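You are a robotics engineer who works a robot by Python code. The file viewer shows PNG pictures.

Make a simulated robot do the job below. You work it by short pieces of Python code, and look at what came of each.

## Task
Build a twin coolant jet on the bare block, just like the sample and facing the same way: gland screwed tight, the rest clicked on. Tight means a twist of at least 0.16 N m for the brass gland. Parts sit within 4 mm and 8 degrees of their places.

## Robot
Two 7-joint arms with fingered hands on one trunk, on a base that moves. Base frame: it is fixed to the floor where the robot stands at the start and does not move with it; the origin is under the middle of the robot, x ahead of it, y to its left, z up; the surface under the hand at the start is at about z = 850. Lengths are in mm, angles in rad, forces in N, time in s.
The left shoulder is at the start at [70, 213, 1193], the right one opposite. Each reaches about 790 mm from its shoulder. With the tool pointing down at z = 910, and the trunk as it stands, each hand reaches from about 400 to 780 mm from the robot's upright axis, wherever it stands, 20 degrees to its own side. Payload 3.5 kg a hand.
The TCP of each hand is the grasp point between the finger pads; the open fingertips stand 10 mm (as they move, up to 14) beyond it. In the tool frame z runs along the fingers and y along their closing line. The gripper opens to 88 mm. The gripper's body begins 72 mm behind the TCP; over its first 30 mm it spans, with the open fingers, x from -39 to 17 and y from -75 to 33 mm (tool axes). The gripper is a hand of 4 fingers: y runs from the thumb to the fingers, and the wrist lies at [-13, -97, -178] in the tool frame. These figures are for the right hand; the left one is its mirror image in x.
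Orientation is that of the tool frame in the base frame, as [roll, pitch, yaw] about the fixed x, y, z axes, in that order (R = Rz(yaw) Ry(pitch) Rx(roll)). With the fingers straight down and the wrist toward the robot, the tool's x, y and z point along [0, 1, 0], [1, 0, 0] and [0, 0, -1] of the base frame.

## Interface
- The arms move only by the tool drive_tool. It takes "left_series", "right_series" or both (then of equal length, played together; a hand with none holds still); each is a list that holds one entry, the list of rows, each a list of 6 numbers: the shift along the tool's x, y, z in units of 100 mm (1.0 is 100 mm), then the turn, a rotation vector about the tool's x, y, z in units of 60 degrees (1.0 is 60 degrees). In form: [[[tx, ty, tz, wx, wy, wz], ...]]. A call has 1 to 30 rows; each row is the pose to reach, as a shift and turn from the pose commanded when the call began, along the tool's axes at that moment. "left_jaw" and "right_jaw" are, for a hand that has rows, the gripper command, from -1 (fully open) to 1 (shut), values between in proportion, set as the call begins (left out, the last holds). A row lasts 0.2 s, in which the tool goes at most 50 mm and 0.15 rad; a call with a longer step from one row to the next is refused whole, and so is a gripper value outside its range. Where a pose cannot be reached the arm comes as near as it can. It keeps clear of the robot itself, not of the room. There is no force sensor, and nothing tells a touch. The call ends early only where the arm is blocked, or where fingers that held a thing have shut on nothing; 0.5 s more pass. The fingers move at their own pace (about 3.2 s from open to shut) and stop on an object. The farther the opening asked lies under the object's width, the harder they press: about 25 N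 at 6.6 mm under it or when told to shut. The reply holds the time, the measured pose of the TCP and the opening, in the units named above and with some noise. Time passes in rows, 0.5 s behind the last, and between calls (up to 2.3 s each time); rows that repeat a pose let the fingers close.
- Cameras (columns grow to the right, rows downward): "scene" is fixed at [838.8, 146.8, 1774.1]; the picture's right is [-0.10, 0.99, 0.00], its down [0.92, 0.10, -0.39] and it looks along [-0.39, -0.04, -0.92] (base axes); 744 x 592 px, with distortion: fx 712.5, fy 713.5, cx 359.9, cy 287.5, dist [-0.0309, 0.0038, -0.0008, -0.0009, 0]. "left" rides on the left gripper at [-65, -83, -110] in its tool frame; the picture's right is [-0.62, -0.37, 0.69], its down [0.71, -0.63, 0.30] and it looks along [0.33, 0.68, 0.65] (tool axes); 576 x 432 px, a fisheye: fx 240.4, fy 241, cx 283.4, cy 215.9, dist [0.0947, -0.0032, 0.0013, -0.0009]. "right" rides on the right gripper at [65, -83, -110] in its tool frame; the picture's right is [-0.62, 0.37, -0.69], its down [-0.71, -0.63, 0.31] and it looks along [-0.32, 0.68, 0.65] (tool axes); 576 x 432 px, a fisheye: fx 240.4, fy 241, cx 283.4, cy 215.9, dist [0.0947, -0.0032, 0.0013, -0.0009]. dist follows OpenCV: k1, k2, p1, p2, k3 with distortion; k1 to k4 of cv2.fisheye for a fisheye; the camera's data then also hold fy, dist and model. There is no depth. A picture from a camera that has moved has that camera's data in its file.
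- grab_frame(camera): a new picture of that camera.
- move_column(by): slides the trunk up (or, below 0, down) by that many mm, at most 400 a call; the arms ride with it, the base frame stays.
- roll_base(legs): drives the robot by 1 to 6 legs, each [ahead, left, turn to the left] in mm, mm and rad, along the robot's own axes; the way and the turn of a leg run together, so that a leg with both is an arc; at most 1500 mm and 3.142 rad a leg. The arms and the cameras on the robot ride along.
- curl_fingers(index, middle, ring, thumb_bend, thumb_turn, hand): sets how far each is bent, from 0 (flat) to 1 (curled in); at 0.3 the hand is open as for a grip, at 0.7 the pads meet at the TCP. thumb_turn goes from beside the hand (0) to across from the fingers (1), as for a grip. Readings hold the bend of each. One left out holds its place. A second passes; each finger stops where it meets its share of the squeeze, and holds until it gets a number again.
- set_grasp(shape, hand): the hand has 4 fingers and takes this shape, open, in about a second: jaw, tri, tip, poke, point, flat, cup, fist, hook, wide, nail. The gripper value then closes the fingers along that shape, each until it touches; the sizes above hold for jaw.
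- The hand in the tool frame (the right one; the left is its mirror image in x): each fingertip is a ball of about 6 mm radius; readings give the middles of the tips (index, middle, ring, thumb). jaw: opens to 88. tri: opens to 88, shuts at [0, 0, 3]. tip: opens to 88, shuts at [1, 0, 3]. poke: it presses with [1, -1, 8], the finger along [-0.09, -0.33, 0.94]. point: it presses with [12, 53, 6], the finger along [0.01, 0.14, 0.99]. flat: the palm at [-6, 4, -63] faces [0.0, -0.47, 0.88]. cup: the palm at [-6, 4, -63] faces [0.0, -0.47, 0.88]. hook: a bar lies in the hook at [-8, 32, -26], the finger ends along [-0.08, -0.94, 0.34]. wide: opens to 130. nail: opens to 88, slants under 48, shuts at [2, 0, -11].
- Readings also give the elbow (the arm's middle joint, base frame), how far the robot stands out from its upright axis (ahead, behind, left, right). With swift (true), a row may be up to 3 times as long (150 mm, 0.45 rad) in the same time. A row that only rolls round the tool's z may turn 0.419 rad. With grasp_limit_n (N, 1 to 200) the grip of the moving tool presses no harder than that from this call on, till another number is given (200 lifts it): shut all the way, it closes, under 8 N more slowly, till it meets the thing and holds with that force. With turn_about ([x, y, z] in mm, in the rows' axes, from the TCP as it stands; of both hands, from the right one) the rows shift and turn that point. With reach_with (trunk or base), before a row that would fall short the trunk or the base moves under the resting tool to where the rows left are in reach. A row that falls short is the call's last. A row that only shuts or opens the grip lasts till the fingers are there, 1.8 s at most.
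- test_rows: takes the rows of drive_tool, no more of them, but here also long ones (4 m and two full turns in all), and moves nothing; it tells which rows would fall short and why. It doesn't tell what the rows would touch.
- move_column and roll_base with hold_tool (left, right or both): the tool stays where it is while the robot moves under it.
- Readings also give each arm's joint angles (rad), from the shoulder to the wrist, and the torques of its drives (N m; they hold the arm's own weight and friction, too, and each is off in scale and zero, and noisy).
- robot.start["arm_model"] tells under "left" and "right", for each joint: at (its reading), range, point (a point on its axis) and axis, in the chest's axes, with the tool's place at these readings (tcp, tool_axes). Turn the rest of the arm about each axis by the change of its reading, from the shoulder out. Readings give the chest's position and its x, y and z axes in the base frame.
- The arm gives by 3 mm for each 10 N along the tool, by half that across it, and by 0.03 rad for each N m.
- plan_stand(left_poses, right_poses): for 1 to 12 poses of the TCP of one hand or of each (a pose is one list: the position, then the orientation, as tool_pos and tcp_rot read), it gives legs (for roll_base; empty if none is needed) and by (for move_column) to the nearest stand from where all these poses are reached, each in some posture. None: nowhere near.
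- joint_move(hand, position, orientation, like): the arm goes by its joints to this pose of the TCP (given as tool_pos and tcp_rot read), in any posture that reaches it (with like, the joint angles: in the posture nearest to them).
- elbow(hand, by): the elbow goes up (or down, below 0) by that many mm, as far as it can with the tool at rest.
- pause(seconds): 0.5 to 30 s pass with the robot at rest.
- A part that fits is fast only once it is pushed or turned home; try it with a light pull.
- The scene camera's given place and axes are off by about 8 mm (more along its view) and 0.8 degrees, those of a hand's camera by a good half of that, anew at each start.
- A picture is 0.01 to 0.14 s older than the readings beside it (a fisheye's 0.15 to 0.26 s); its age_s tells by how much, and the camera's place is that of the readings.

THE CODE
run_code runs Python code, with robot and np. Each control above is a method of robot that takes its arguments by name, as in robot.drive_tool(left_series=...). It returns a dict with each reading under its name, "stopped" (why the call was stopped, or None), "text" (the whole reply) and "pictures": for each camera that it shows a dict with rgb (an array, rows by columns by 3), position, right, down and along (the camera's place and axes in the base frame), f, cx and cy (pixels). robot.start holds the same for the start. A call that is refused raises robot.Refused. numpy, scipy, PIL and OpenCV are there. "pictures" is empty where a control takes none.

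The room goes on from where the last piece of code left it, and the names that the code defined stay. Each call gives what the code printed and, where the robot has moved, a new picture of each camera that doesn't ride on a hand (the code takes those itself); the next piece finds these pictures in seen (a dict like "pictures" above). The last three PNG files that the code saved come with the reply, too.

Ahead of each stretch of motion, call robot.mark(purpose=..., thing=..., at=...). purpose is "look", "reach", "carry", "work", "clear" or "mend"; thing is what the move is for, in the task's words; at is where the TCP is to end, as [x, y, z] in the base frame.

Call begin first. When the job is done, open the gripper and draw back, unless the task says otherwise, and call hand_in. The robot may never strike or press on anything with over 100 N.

Request:
begin()

```text
The code runs in /workdir/runs/start0.
t: 0.0
left_tool_pos: [475.7, 300.7, 1137.3]
left_tcp_rot: [-3.141, 0.003, 1.572]
left_finger_gap: 87.6
left_shape: jaw
left_bend: [0.3, 0.3, 0.3, 0.3, 0.97]
left_fingertips: [[-4.9, 49.0, 2.0], [8.6, 50.3, 2.6], [23.5, 50.7, -0.5], [0.3, -50.5, 0.5]]
left_joint angles: [2.805, 0.967, 0.696, 2.049, 1.098, -0.12, -0.604]
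left_joint torques: [7.62, -7.65, 4.46, -3.0, -0.48, 0.32, 0.02]
left_elbow: [152.3, 444.3, 1358.8]
right_tool_pos: [530.2, -39.8, 1165.6]
right_tcp_rot: [-3.14, 0.002, 1.571]
right_finger_gap: 88.0
right_shape: jaw
right_bend: [0.3, 0.3, 0.3, 0.3, 0.97]
right_fingertips: [[5.2, 49.5, 2.5], [-8.9, 50.0, 3.2], [-23.6, 50.0, -0.1], [-0.1, -50.3, 0.7]]
right_joint angles: [2.473, 0.19, 1.093, 1.637, 1.127, -0.223, -0.134]
right_joint torques: [13.57, 1.99, 4.08, -4.0, -0.15, 0.54, 0.01]
right_elbow: [263.2, -244.0, 1417.6]
trunk travel left (down, up): [-756.0, 84.0]
robot x, y, heading: [4.5, -1.6, 0.001]
stands out: [595.0, 265.0, 524.0, 308.0]
chest position: [2.2, 2.1, 1194.1]
chest axes: [[1.0, 0.0, -0.0028], [0.0, 1.0, -0.0012], [0.0028, 0.0012, 1.0]]
at 0 s; pictures: scene
```

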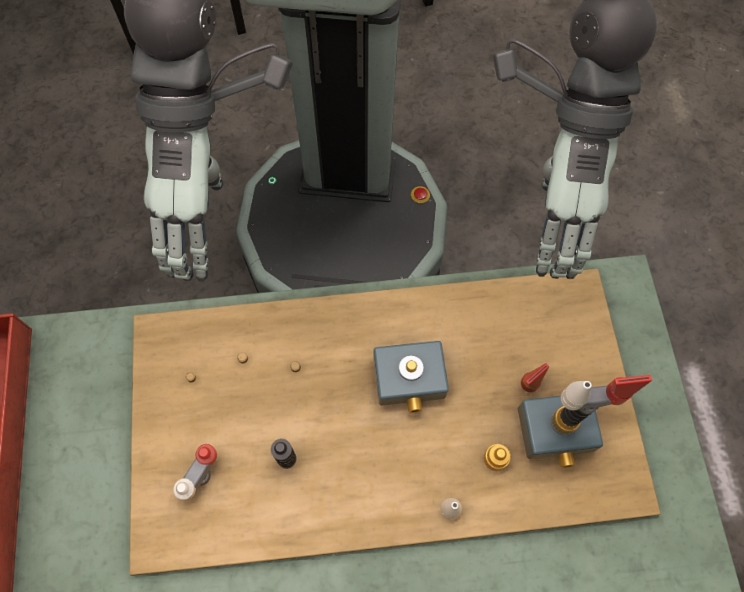

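```python
import cv2, json
from PIL import Image
print(robot.start.keys())
print(robot.start['arm_model'])
P={}
for c in ['scene','left','right']:
    r=robot.grab_frame(camera=c)
    p=r['pictures'][c]; P[c]=p
    print({k:v for k,v in p.items() if k!='rgb'})
    Image.fromarray(p['rgb']).save(f'{c}0.png')
im=Image.fromarray(P['scene']['rgb'])
im.crop((360,320,680,540)).resize((1600,1100),Image.LANCZOS).save('a.png')
```

```text
dict_keys(['stopped', 'text', 't', 'left_tool_pos', 'left_tcp_rot', 'left_finger_gap', 'left_shape', 'left_bend', 'left_fingertips', 'left_joint angles', 'left_joint torques', 'left_elbow', 'right_tool_pos', 'right_tcp_rot', 'right_finger_gap', 'right_shape', 'right_bend', 'right_fingertips', 'right_joint angles', 'right_joint torques', 'right_elbow', 'trunk travel left (down, up)', 'robot x, y, heading', 'stands out', 'chest position', 'chest axes', 'pictures', 'arm_model'])
{'left': {'at': [2.80562, 0.96656, 0.69656, 2.04814, 1.09834, -0.1206, -0.60353], 'range': [[-1.15192, 2.96706], [-0.40143, 2.56563], [-2.56563, 2.56563], [0.03491, 2.51327], [-1.46608, 1.46608], [-2.00713, 2.00713], [-3.00197, 3.00197]], 'point': [[66.7, 144.0, 0.5], [66.7, 211.5, 0.6], [83.1, 284.3, 48.2], [147.5, 443.6, 166.5], [321.9, 304.3, 177.6], [371.1, 309.4, 124.8], [404.4, 309.4, 81.0]], 'axis': [[0.0, -1.0, -0.0012], [-0.945, -0.0004, 0.3271], [-0.1858, -0.8223, -0.5378], [0.3998, 0.4367, -0.8059], [0.5774, 0.5628, 0.5915], [0.4519, -0.8237, 0.3426], [-0.6055, -0.0012, 0.7958]], 'slides': [False, False, False, False, False, False, False], 'tcp': [468.8, 297.0, -52.6], 'tool_axes': [[-0.0003, 1.0, 0.0014], [1.0, 0.0003, 0.0047], [0.0047, 0.0014, -1.0]]}, 'right': {'at': [2.47383, 0.19059, 1.0931, 1.63747, 1.12783, -0.22253, -0.13456], 'range': [[-1.15192, 2.96706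], [-0.40143, 2.56563], [-2.56563, 2.56563], [0.03491, 2.51327], [-1.46608, 1.46608], [-2.00713, 2.00713], [-3.00197, 3.00197]], 'point': [[66.7, -146.8, 0.2], [66.7, -214.3, 0.1], [120.3, -231.2, 68.5], [258.9, -245.3, 223.7], [371.3, -53.4, 201.1], [426.6, -55.5, 154.5], [459.9, -55.4, 110.8]], 'axis': [[0.0, -1.0, -0.0012], [0.787, 0.0007, -0.617], [0.6058, -0.1904, 0.7725], [-0.6451, 0.4506, 0.617], [-0.6355, 0.1318, -0.7608], [-0.1067, -0.9909, -0.0826], [0.6055, 0.0011, -0.7958]], 'slides': [False, False, False, False, False, False, False], 'tcp': [524.3, -42.7, -22.8], 'tool_axes': [[-0.0001, 1.0, 0.0013], [1.0, 0.0001, 0.0047], [0.0047, 0.0013, -1.0]]}}
{'position': array([ 838.8,  146.8, 1774.1]), 'right': array([-0.1039,  0.9946,  0.    ]), 'down': array([ 0.9167,  0.0958, -0.388 ]), 'along': array([-0.3859, -0.0403, -0.9217]), 'f': 712.5, 'cx': 359.9, 'cy': 287.5, 'fy': 713.5, 'dist': array([-0.0309,  0.0038, -0.0008, -0.0009,  0.    ]), 'model': 'radial', 'age_s': 0.081}
{'position': array([ 391.9,  234.6, 1246.8]), 'right': array([-0.369 , -0.62  , -0.6924]), 'down': array([-0.6308,  0.7142, -0.3033]), 'along': array([ 0.6826,  0.3248, -0.6547]), 'f': 240.4, 'cx': 283.4, 'cy': 215.9, 'fy': 241.0, 'dist': array([ 0.0947, -0.0032,  0.0013, -0.0009]), 'model': 'fisheye', 'age_s': 0.177}
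{'position': array([ 447.8,   26.1, 1275.1]), 'right': array([ 0.3677, -0.6191,  0.6939]), 'down': array([-0.6302, -0.7145, -0.3036]), 'along': array([ 0.6838, -0.3258, -0.6529]), 'f': 240.4, 'cx': 283.4, 'cy': 215.9, 'fy': 241.0, 'dist': array([ 0.0947, -0.0032,  0.0013, -0.0009]), 'model': 'fisheye', 'age_s': 0.202}
at 0 s; pictures: left0.png, right0.png, a.png
```

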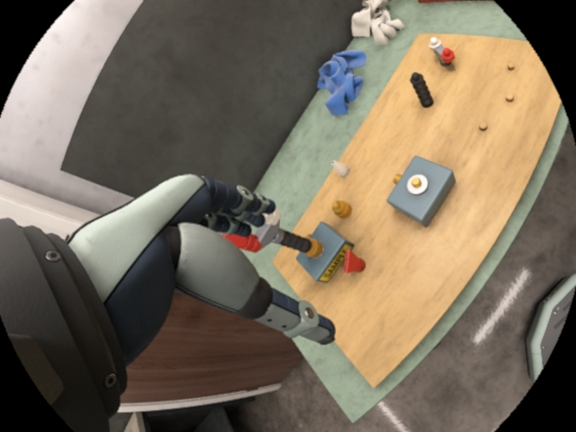

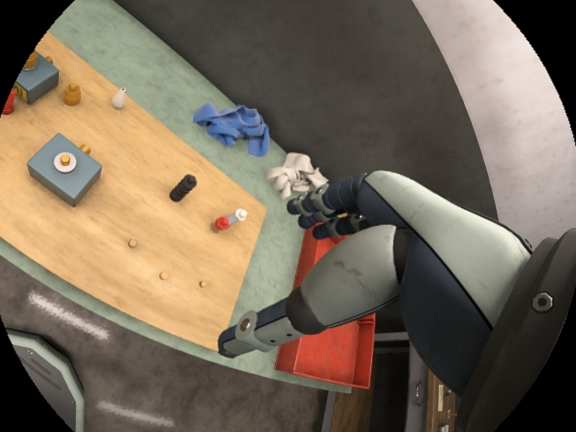

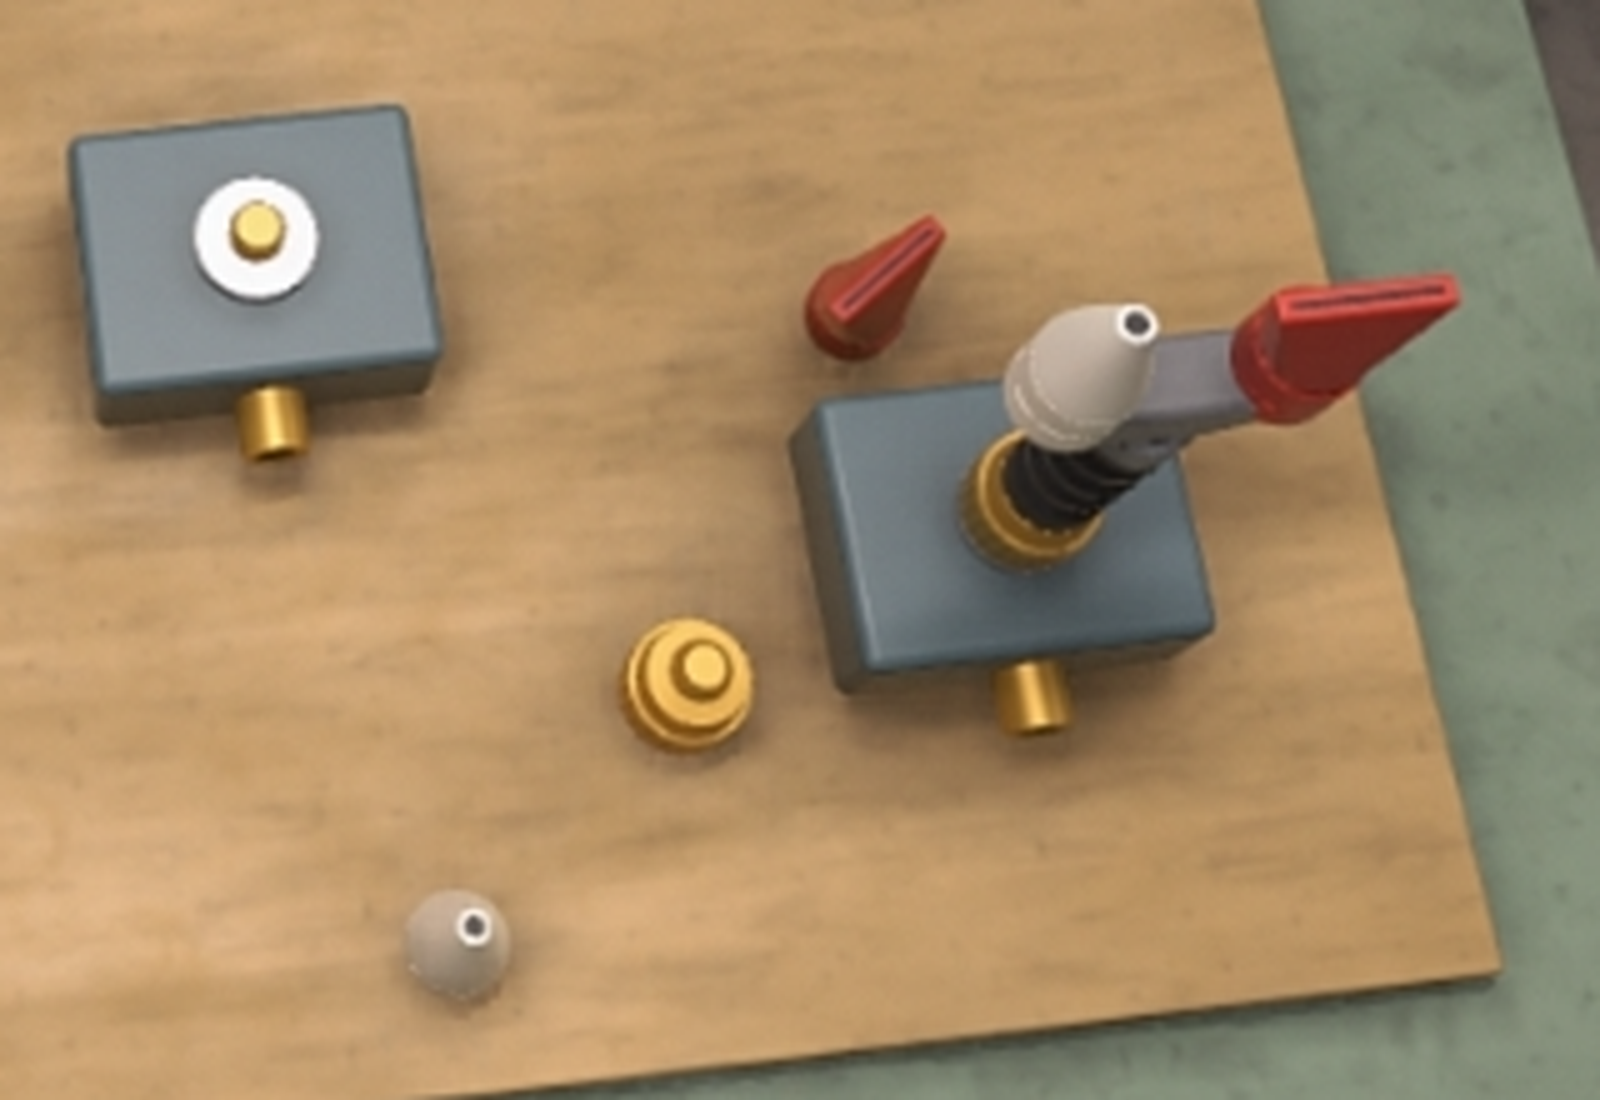

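```python
def shot(c,n=6):
    acc=None
    for i in range(n):
        r=robot.grab_frame(camera=c); p=r['pictures'][c]
        acc=p['rgb'].astype(float) if acc is None else acc+p['rgb']
    p=dict(p); p['rgb']=np.clip(acc/n+0.5,0,255).astype(np.uint8); p['r']={k:v for k,v in r.items() if k!='pictures'}
    return p
def zoom(p,box,s=6,name='a.png',grid=10,pts=None,gamma=1.0):
    x0,y0,x1,y1=[int(v) for v in box]
    im=np.array(Image.fromarray(p['rgb']).crop((x0,y0,x1,y1)).resize(((x1-x0)*s,(y1-y0)*s),Image.BICUBIC))
    if gamma!=1: im=(255*(im/255.)**gamma).astype(np.uint8)
    im=np.ascontiguousarray(im)
    if grid:
        for x in range((x0//grid+1)*grid,x1,grid):
            X=int((x-x0+0.5)*s); cv2.line(im,(X,0),(X,10),(255,255,0),1); cv2.putText(im,str(x),(X-14,24),0,0.42,(255,255,0),1)
            for y in range((y0//grid+1)*grid,y1,grid):
                cv2.circle(im,(X,int((y-y0+0.5)*s)),1,(0,255,255),-1)
        for y in range((y0//grid+1)*grid,y1,grid):
            Y=int((y-y0+0.5)*s); cv2.line(im,(0,Y),(10,Y),(255,255,0),1); cv2.putText(im,str(y),(12,Y+4),0,0.42,(255,255,0),1)
    if pts is not None:
        for q in pts:
            cv2.circle(im,(int(round((q[0]-x0+0.5)*s)),int(round((q[1]-y0+0.5)*s))),1,(255,0,255),-1)
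    if name: Image.fromarray(im).save(name)
    return im
S0=shot('scene');L0=shot('left');R0=shot('right')
print(S0['r']['t'],R0['r']['t'])
zoom(S0,(160,340,320,515),7,'a.png')
zoom(L0,(210,140,465,300),6,'b.png')
zoom(R0,(0,40,260,245),6,'c.png')
```

```text
Traceback (most recent call last):
  File "code2", line 27, in <module>
    print(S0['r']['t'],R0['r']['t'])
          ~~~~~~~^^^^^
KeyError: 't'
at 0 s; pictures: none, as the robot has not moved
```

```python
print(S0['r'])
zoom(S0,(160,340,320,515),7,'a.png')
zoom(L0,(210,140,465,300),6,'b.png')
zoom(R0,(0,40,260,245),6,'c.png')
```

```text
{'stopped': None, 'text': 'taken', 'taken': ''}
at 0 s; pictures: a.png, b.png, c.png
```

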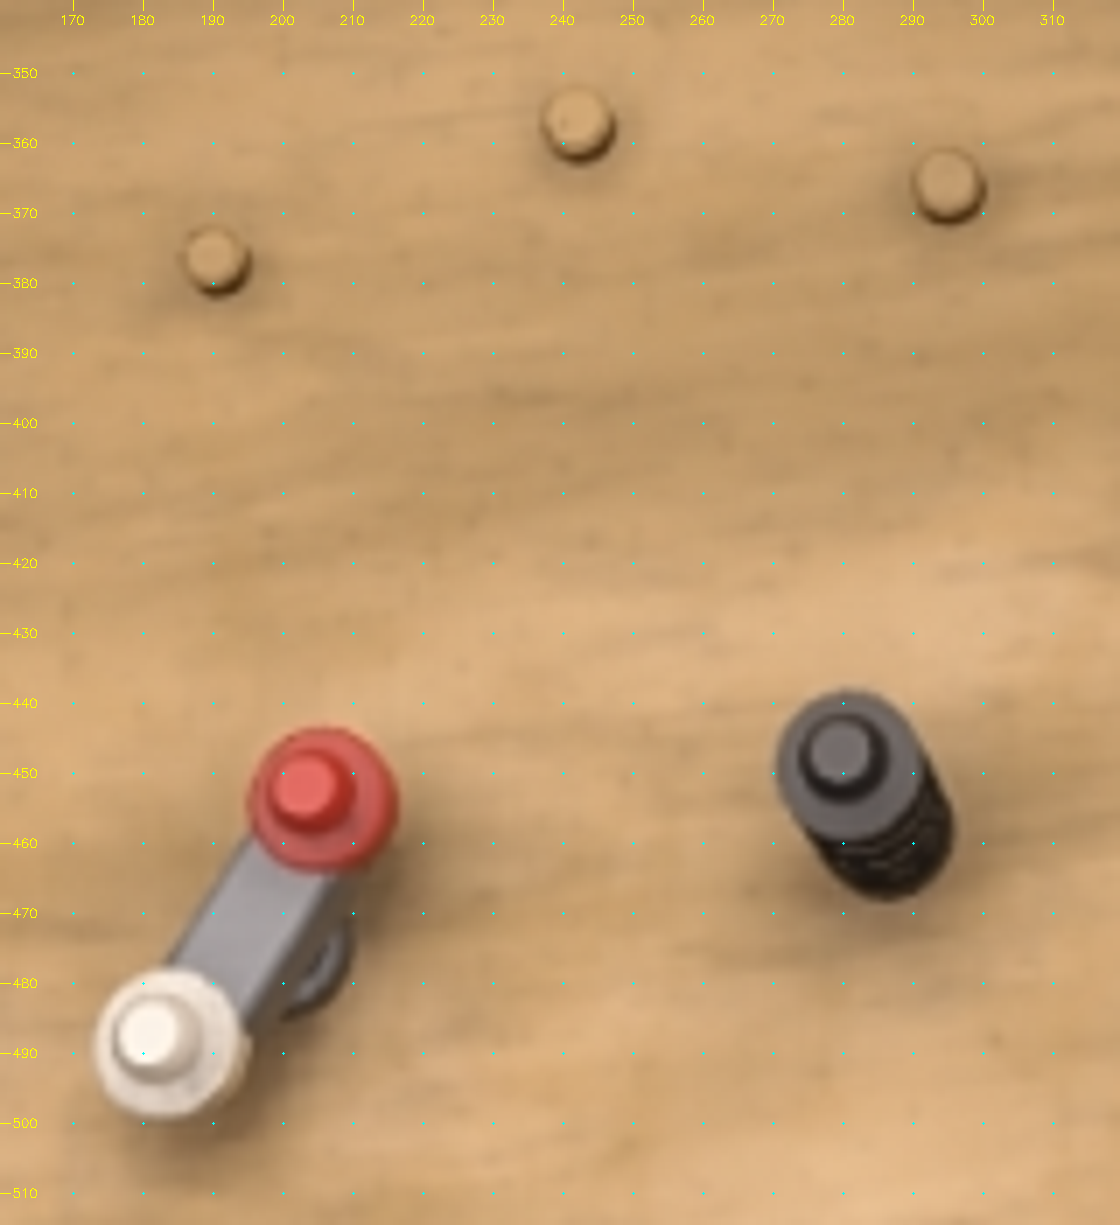

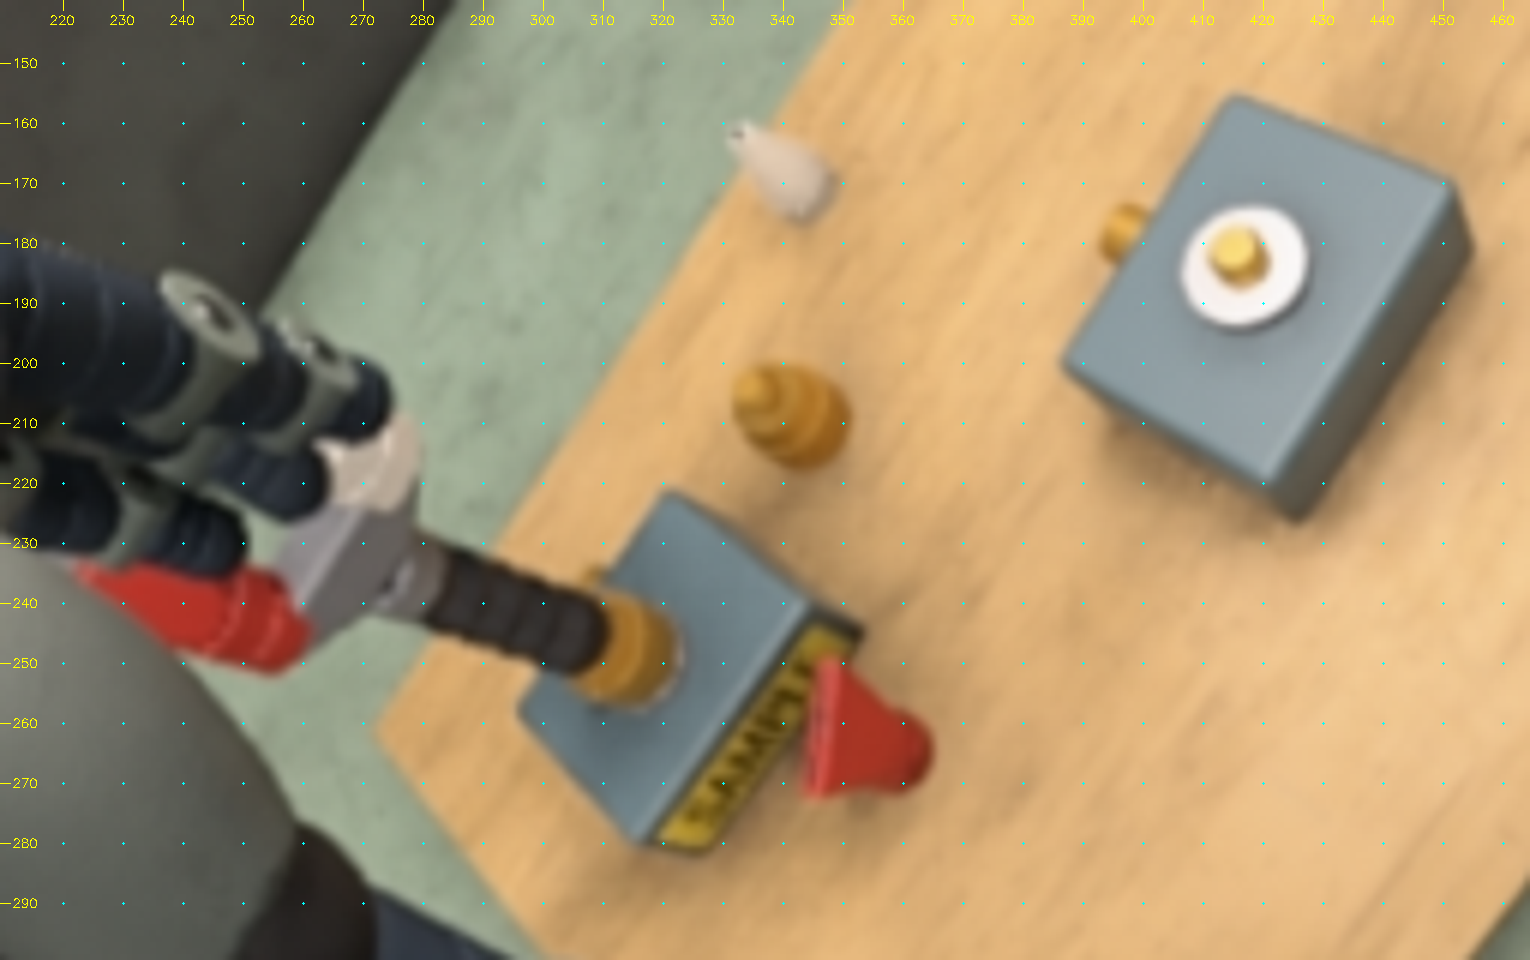

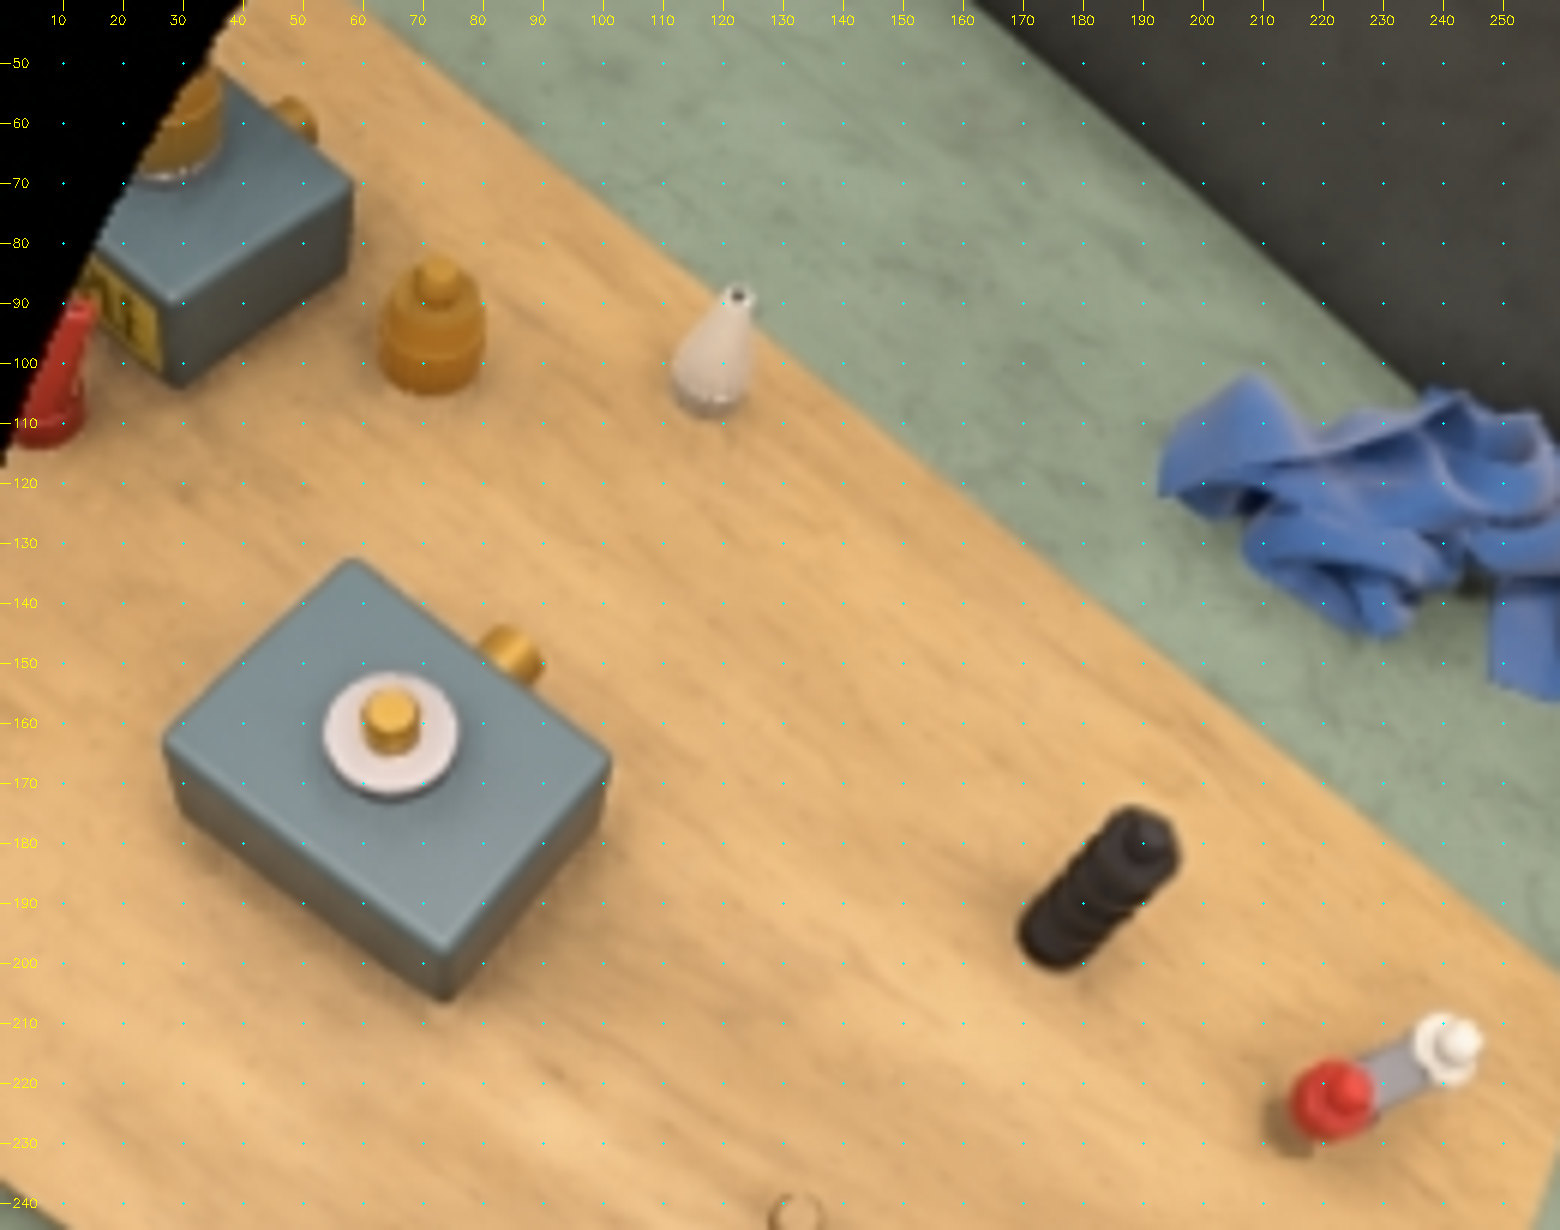

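```python
from scipy.spatial.transform import Rotation as Rot
from scipy.optimize import least_squares
def camR(p):
    R=np.array([p['right'],p['down'],p['along']]).T
    u,s,vt=np.linalg.svd(R); return u@vt
def projc(p,Xc):
    Xc=np.atleast_2d(Xc); d=p['dist']
    if p['model']=='fisheye':
        r=np.hypot(Xc[:,0],Xc[:,1])+1e-12; th=np.arctan2(r,Xc[:,2])
        td=th*(1+d[0]*th**2+d[1]*th**4+d[2]*th**6+d[3]*th**8)
        x=Xc[:,0]/r*td; y=Xc[:,1]/r*td
    else:
        a=Xc[:,0]/Xc[:,2]; b=Xc[:,1]/Xc[:,2]; r2=a*a+b*b
        k=1+d[0]*r2+d[1]*r2**2+d[4]*r2**3
        x=a*k+2*d[2]*a*b+d[3]*(r2+2*a*a); y=b*k+d[2]*(r2+2*b*b)+2*d[3]*a*b
    return np.c_[x*p['f']+p['cx'],y*p['fy']+p['cy']]
CORR={'scene':np.zeros(6),'left':np.zeros(6),'right':np.zeros(6)}
S0['cam']='scene';L0['cam']='left';R0['cam']='right'
def pose(p,corr=None):
    c=(corr or CORR)[p['cam']]; R=camR(p)
    return p['position']+R@c[:3], R@Rot.from_rotvec(c[3:]).as_matrix()
def proj(p,X,corr=None):
    o,R=pose(p,corr); return projc(p,(np.atleast_2d(X)-o)@R)
def ray(p,uv):
    K=np.array([[p['f'],0,p['cx']],[0,p['fy'],p['cy']],[0,0,1]])
    if p['model']=='fisheye':
        x=(uv[0]-p['cx'])/p['f'];y=(uv[1]-p['cy'])/p['fy'];td=np.hypot(x,y);th=td;d=p['dist']
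        for i in range(30): th=td/(1+d[0]*th**2+d[1]*th**4+d[2]*th**6+d[3]*th**8)
        v=np.array([x/td*np.sin(th),y/td*np.sin(th),np.cos(th)])
    else:
        q=cv2.undistortPoints(np.array([[uv]],float),K,p['dist'])[0,0]; v=np.array([q[0],q[1],1]); v/=np.linalg.norm(v)
    o,R=pose(p); return o,R@v
def atz(p,uv,z):
    o,d=ray(p,uv); return o+d*(z-o[2])/d[2]
def tri(obs):
    A=np.zeros((3,3));b=np.zeros(3)
    for p,uv in obs:
        o,d=ray(p,uv);M=np.eye(3)-np.outer(d,d);A+=M;b+=M@o
    X=np.linalg.solve(A,b)
    X=least_squares(lambda X:np.concatenate([proj(p,X)[0]-uv for p,uv in obs]),X).x
    return X,[np.round(proj(p,X)[0]-uv,2) for p,uv in obs]
np.set_printoptions(precision=3,suppress=True,linewidth=170)
zoom(S0,(365,335,535,525),8,'a.png')
zoom(S0,(510,355,665,475),10,'b.png')
zoom(L0,(400,20,576,145),8,'c.png')
```

```text
at 0 s; pictures: a.png, b.png, c.png
```

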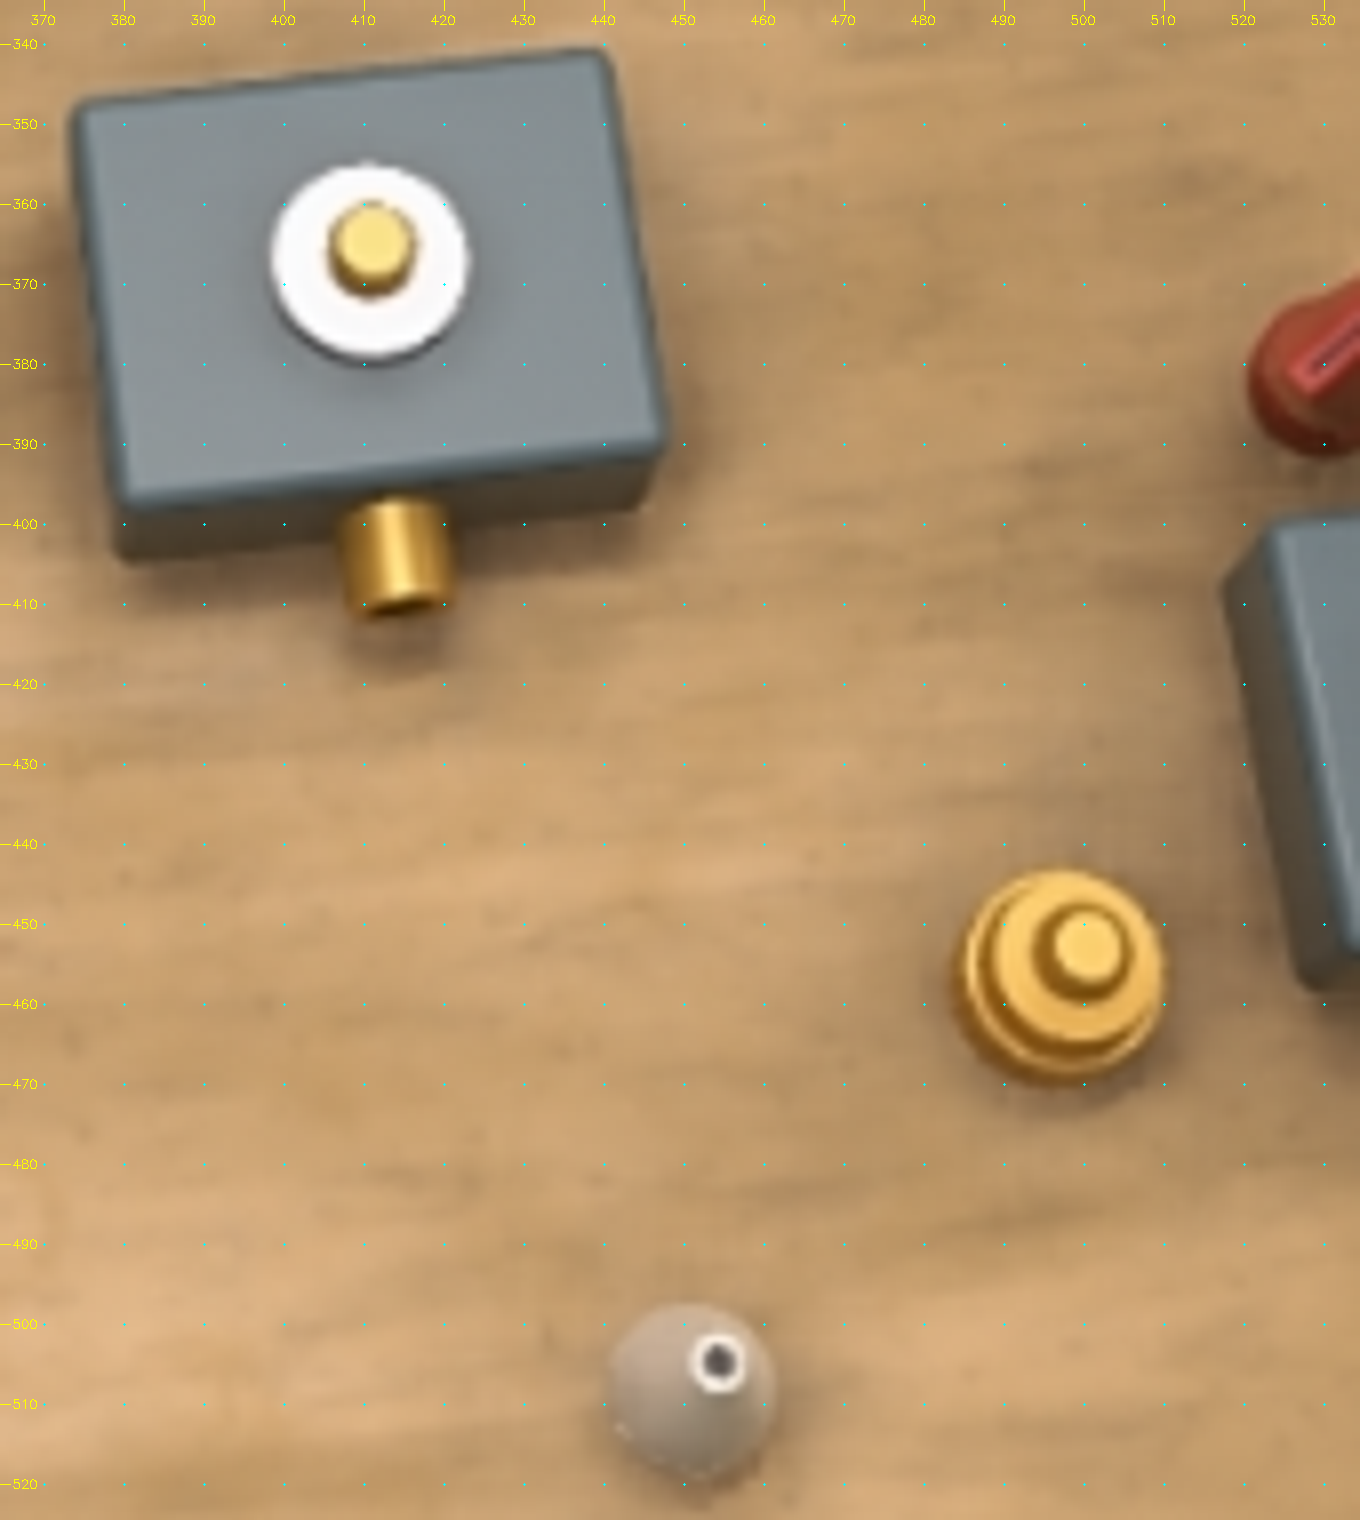

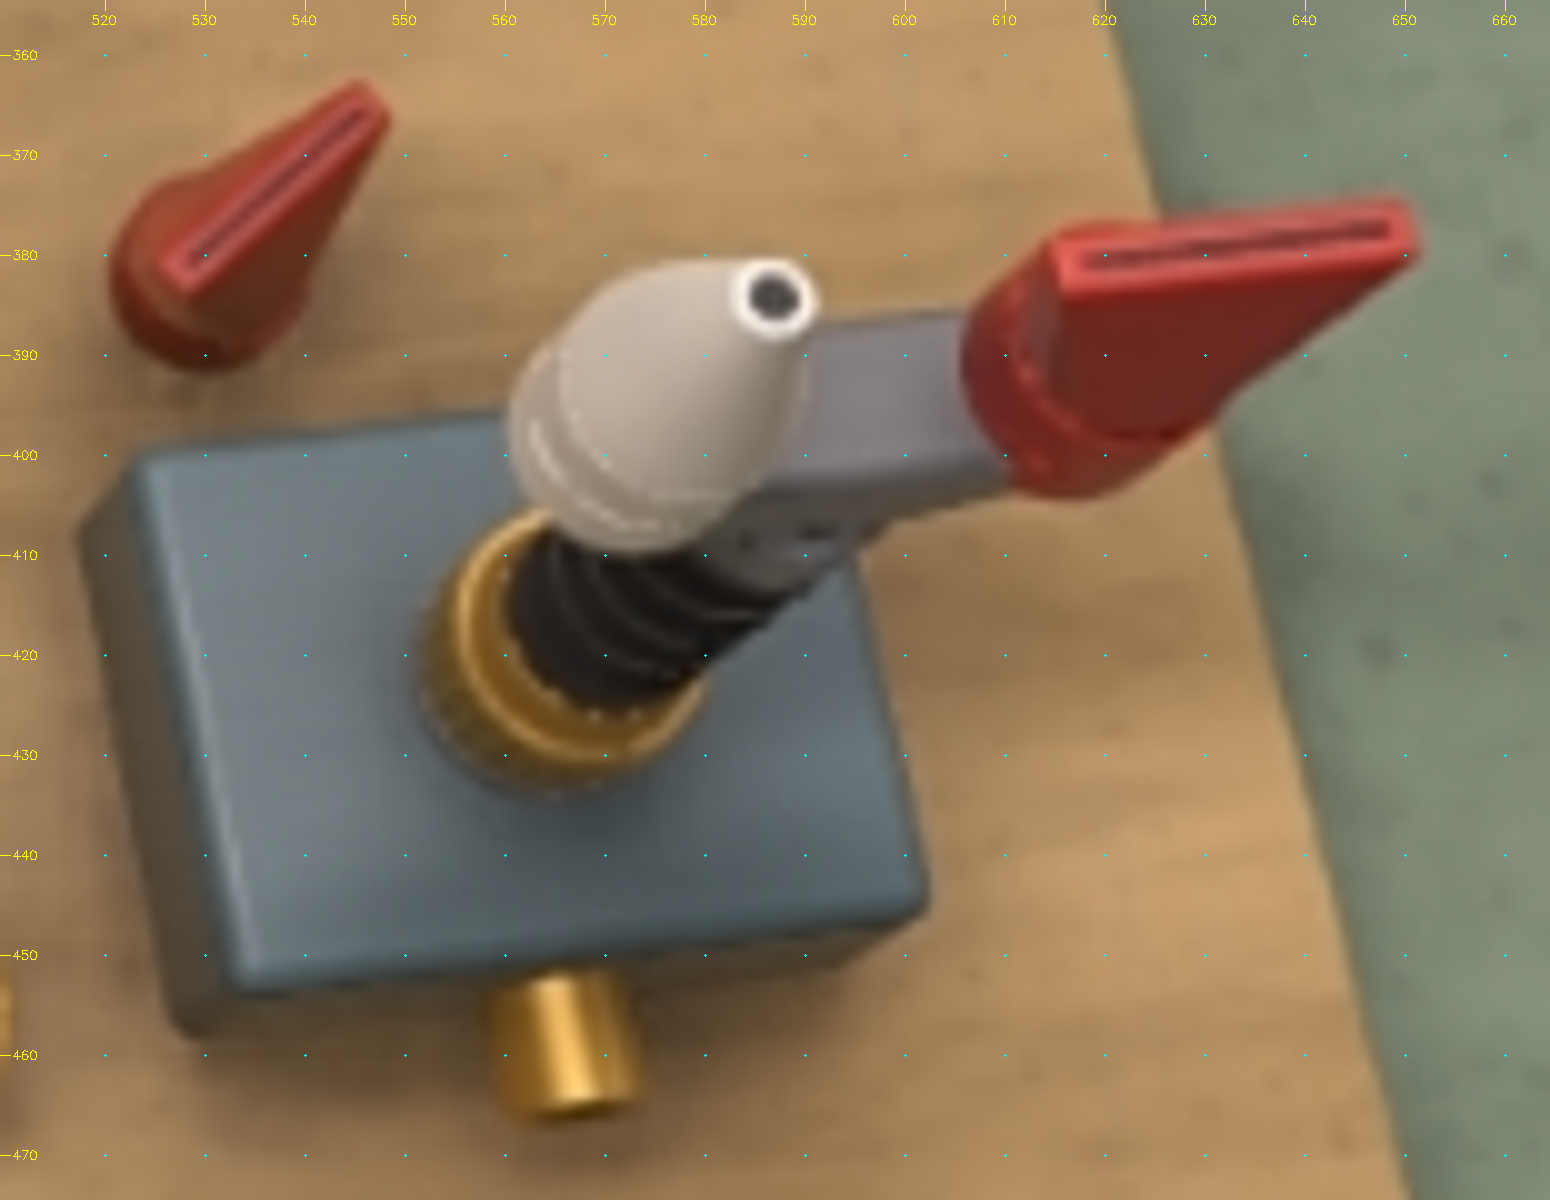

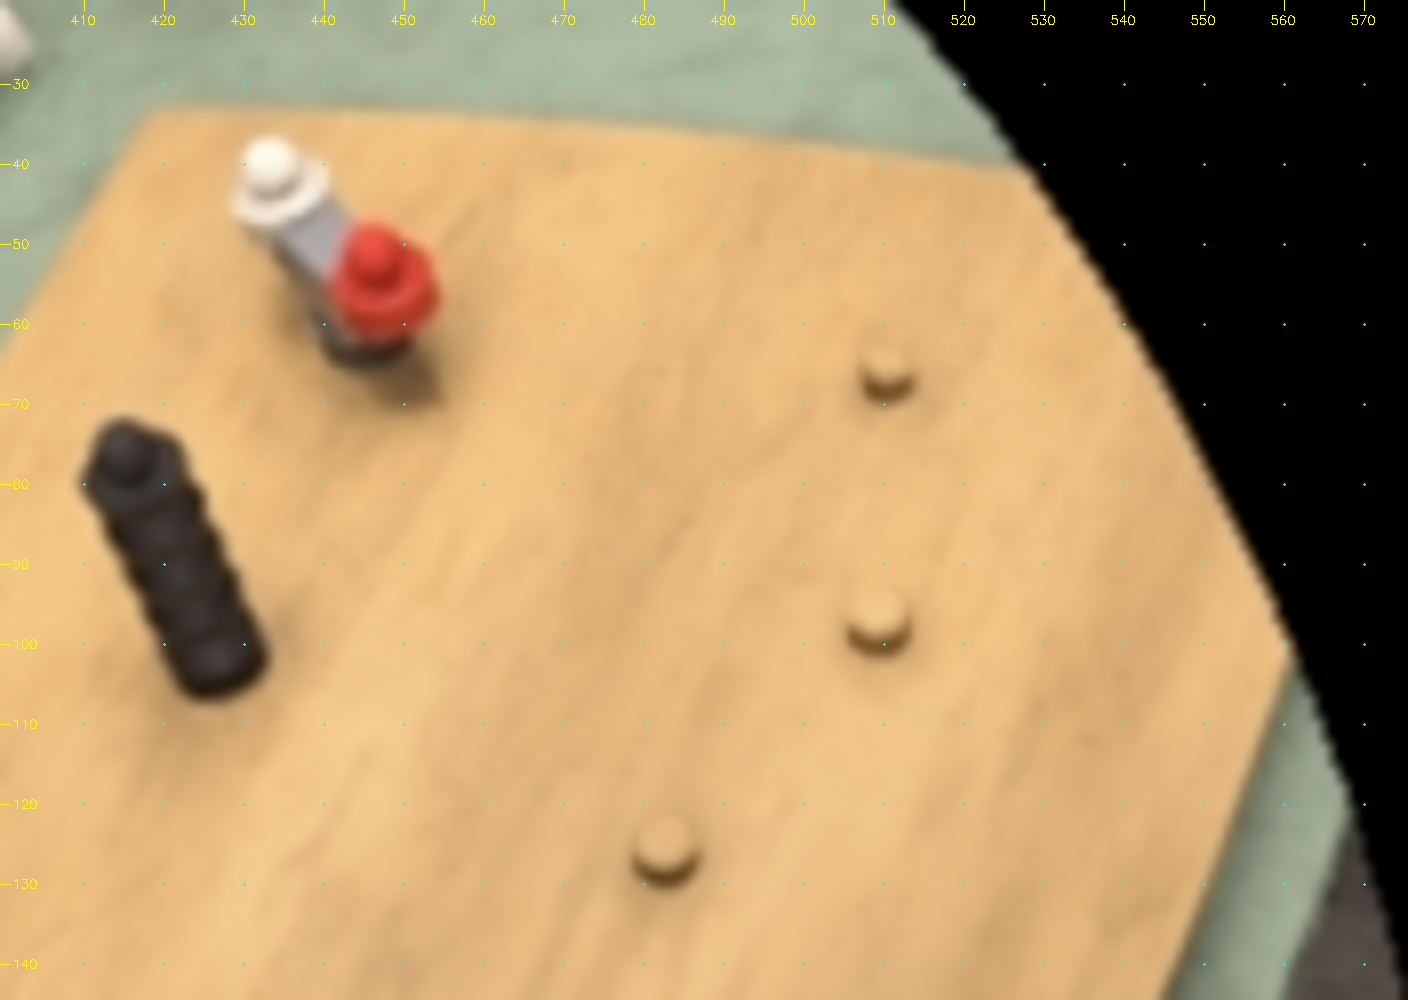

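```python
def tiles(lst,name,half=15,s=12,cols=4,grid=5,gamma=1.0):
    ims=[]
    for it in lst:
        p,uv=it[:2]
        ims.append(zoom(p,(int(uv[0])-half,int(uv[1])-half,int(uv[0])+half,int(uv[1])+half),s,None,grid=grid,pts=it[2] if len(it)>2 else None,gamma=gamma))
    while len(ims)%cols: ims.append(np.zeros_like(ims[0]))
    Image.fromarray(np.vstack([np.hstack(ims[i:i+cols]) for i in range(0,len(ims),cols)])).save(name)
tiles([(S0,(134,315)),(S0,(597,270)),(S0,(659,514)),(S0,(130,572)),(L0,(418,33)),(L0,(272,261)),(L0,(374,387)),(R0,(266,208)),(R0,(50,33)),(R0,(132,243)),(R0,(163,276)),(R0,(203,284))],'a.png')
def toolR(rot): return Rot.from_euler('xyz',rot).as_matrix()
st=robot.start
def tips(r,h): return np.array(r[h+'_tool_pos'])+np.array(r[h+'_fingertips'])@toolR(r[h+'_tcp_rot']).T
a=zoom(S0,(135,140,235,300),7,None,pts=proj(S0,tips(st,'right')))
b=zoom(S0,(520,140,620,300),7,None,pts=proj(S0,tips(st,'left')))
Image.fromarray(np.hstack([a,b])).save('b.png')
a=zoom(R0,(200,175,350,370),5,None,pts=proj(R0,tips(st,'right')))
b=zoom(L0,(200,175,350,370),5,None,pts=proj(L0,tips(st,'left')))
Image.fromarray(np.hstack([a,b])).save('c.png')
```

```text
at 0 s; pictures: a.png, b.png, c.png
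```

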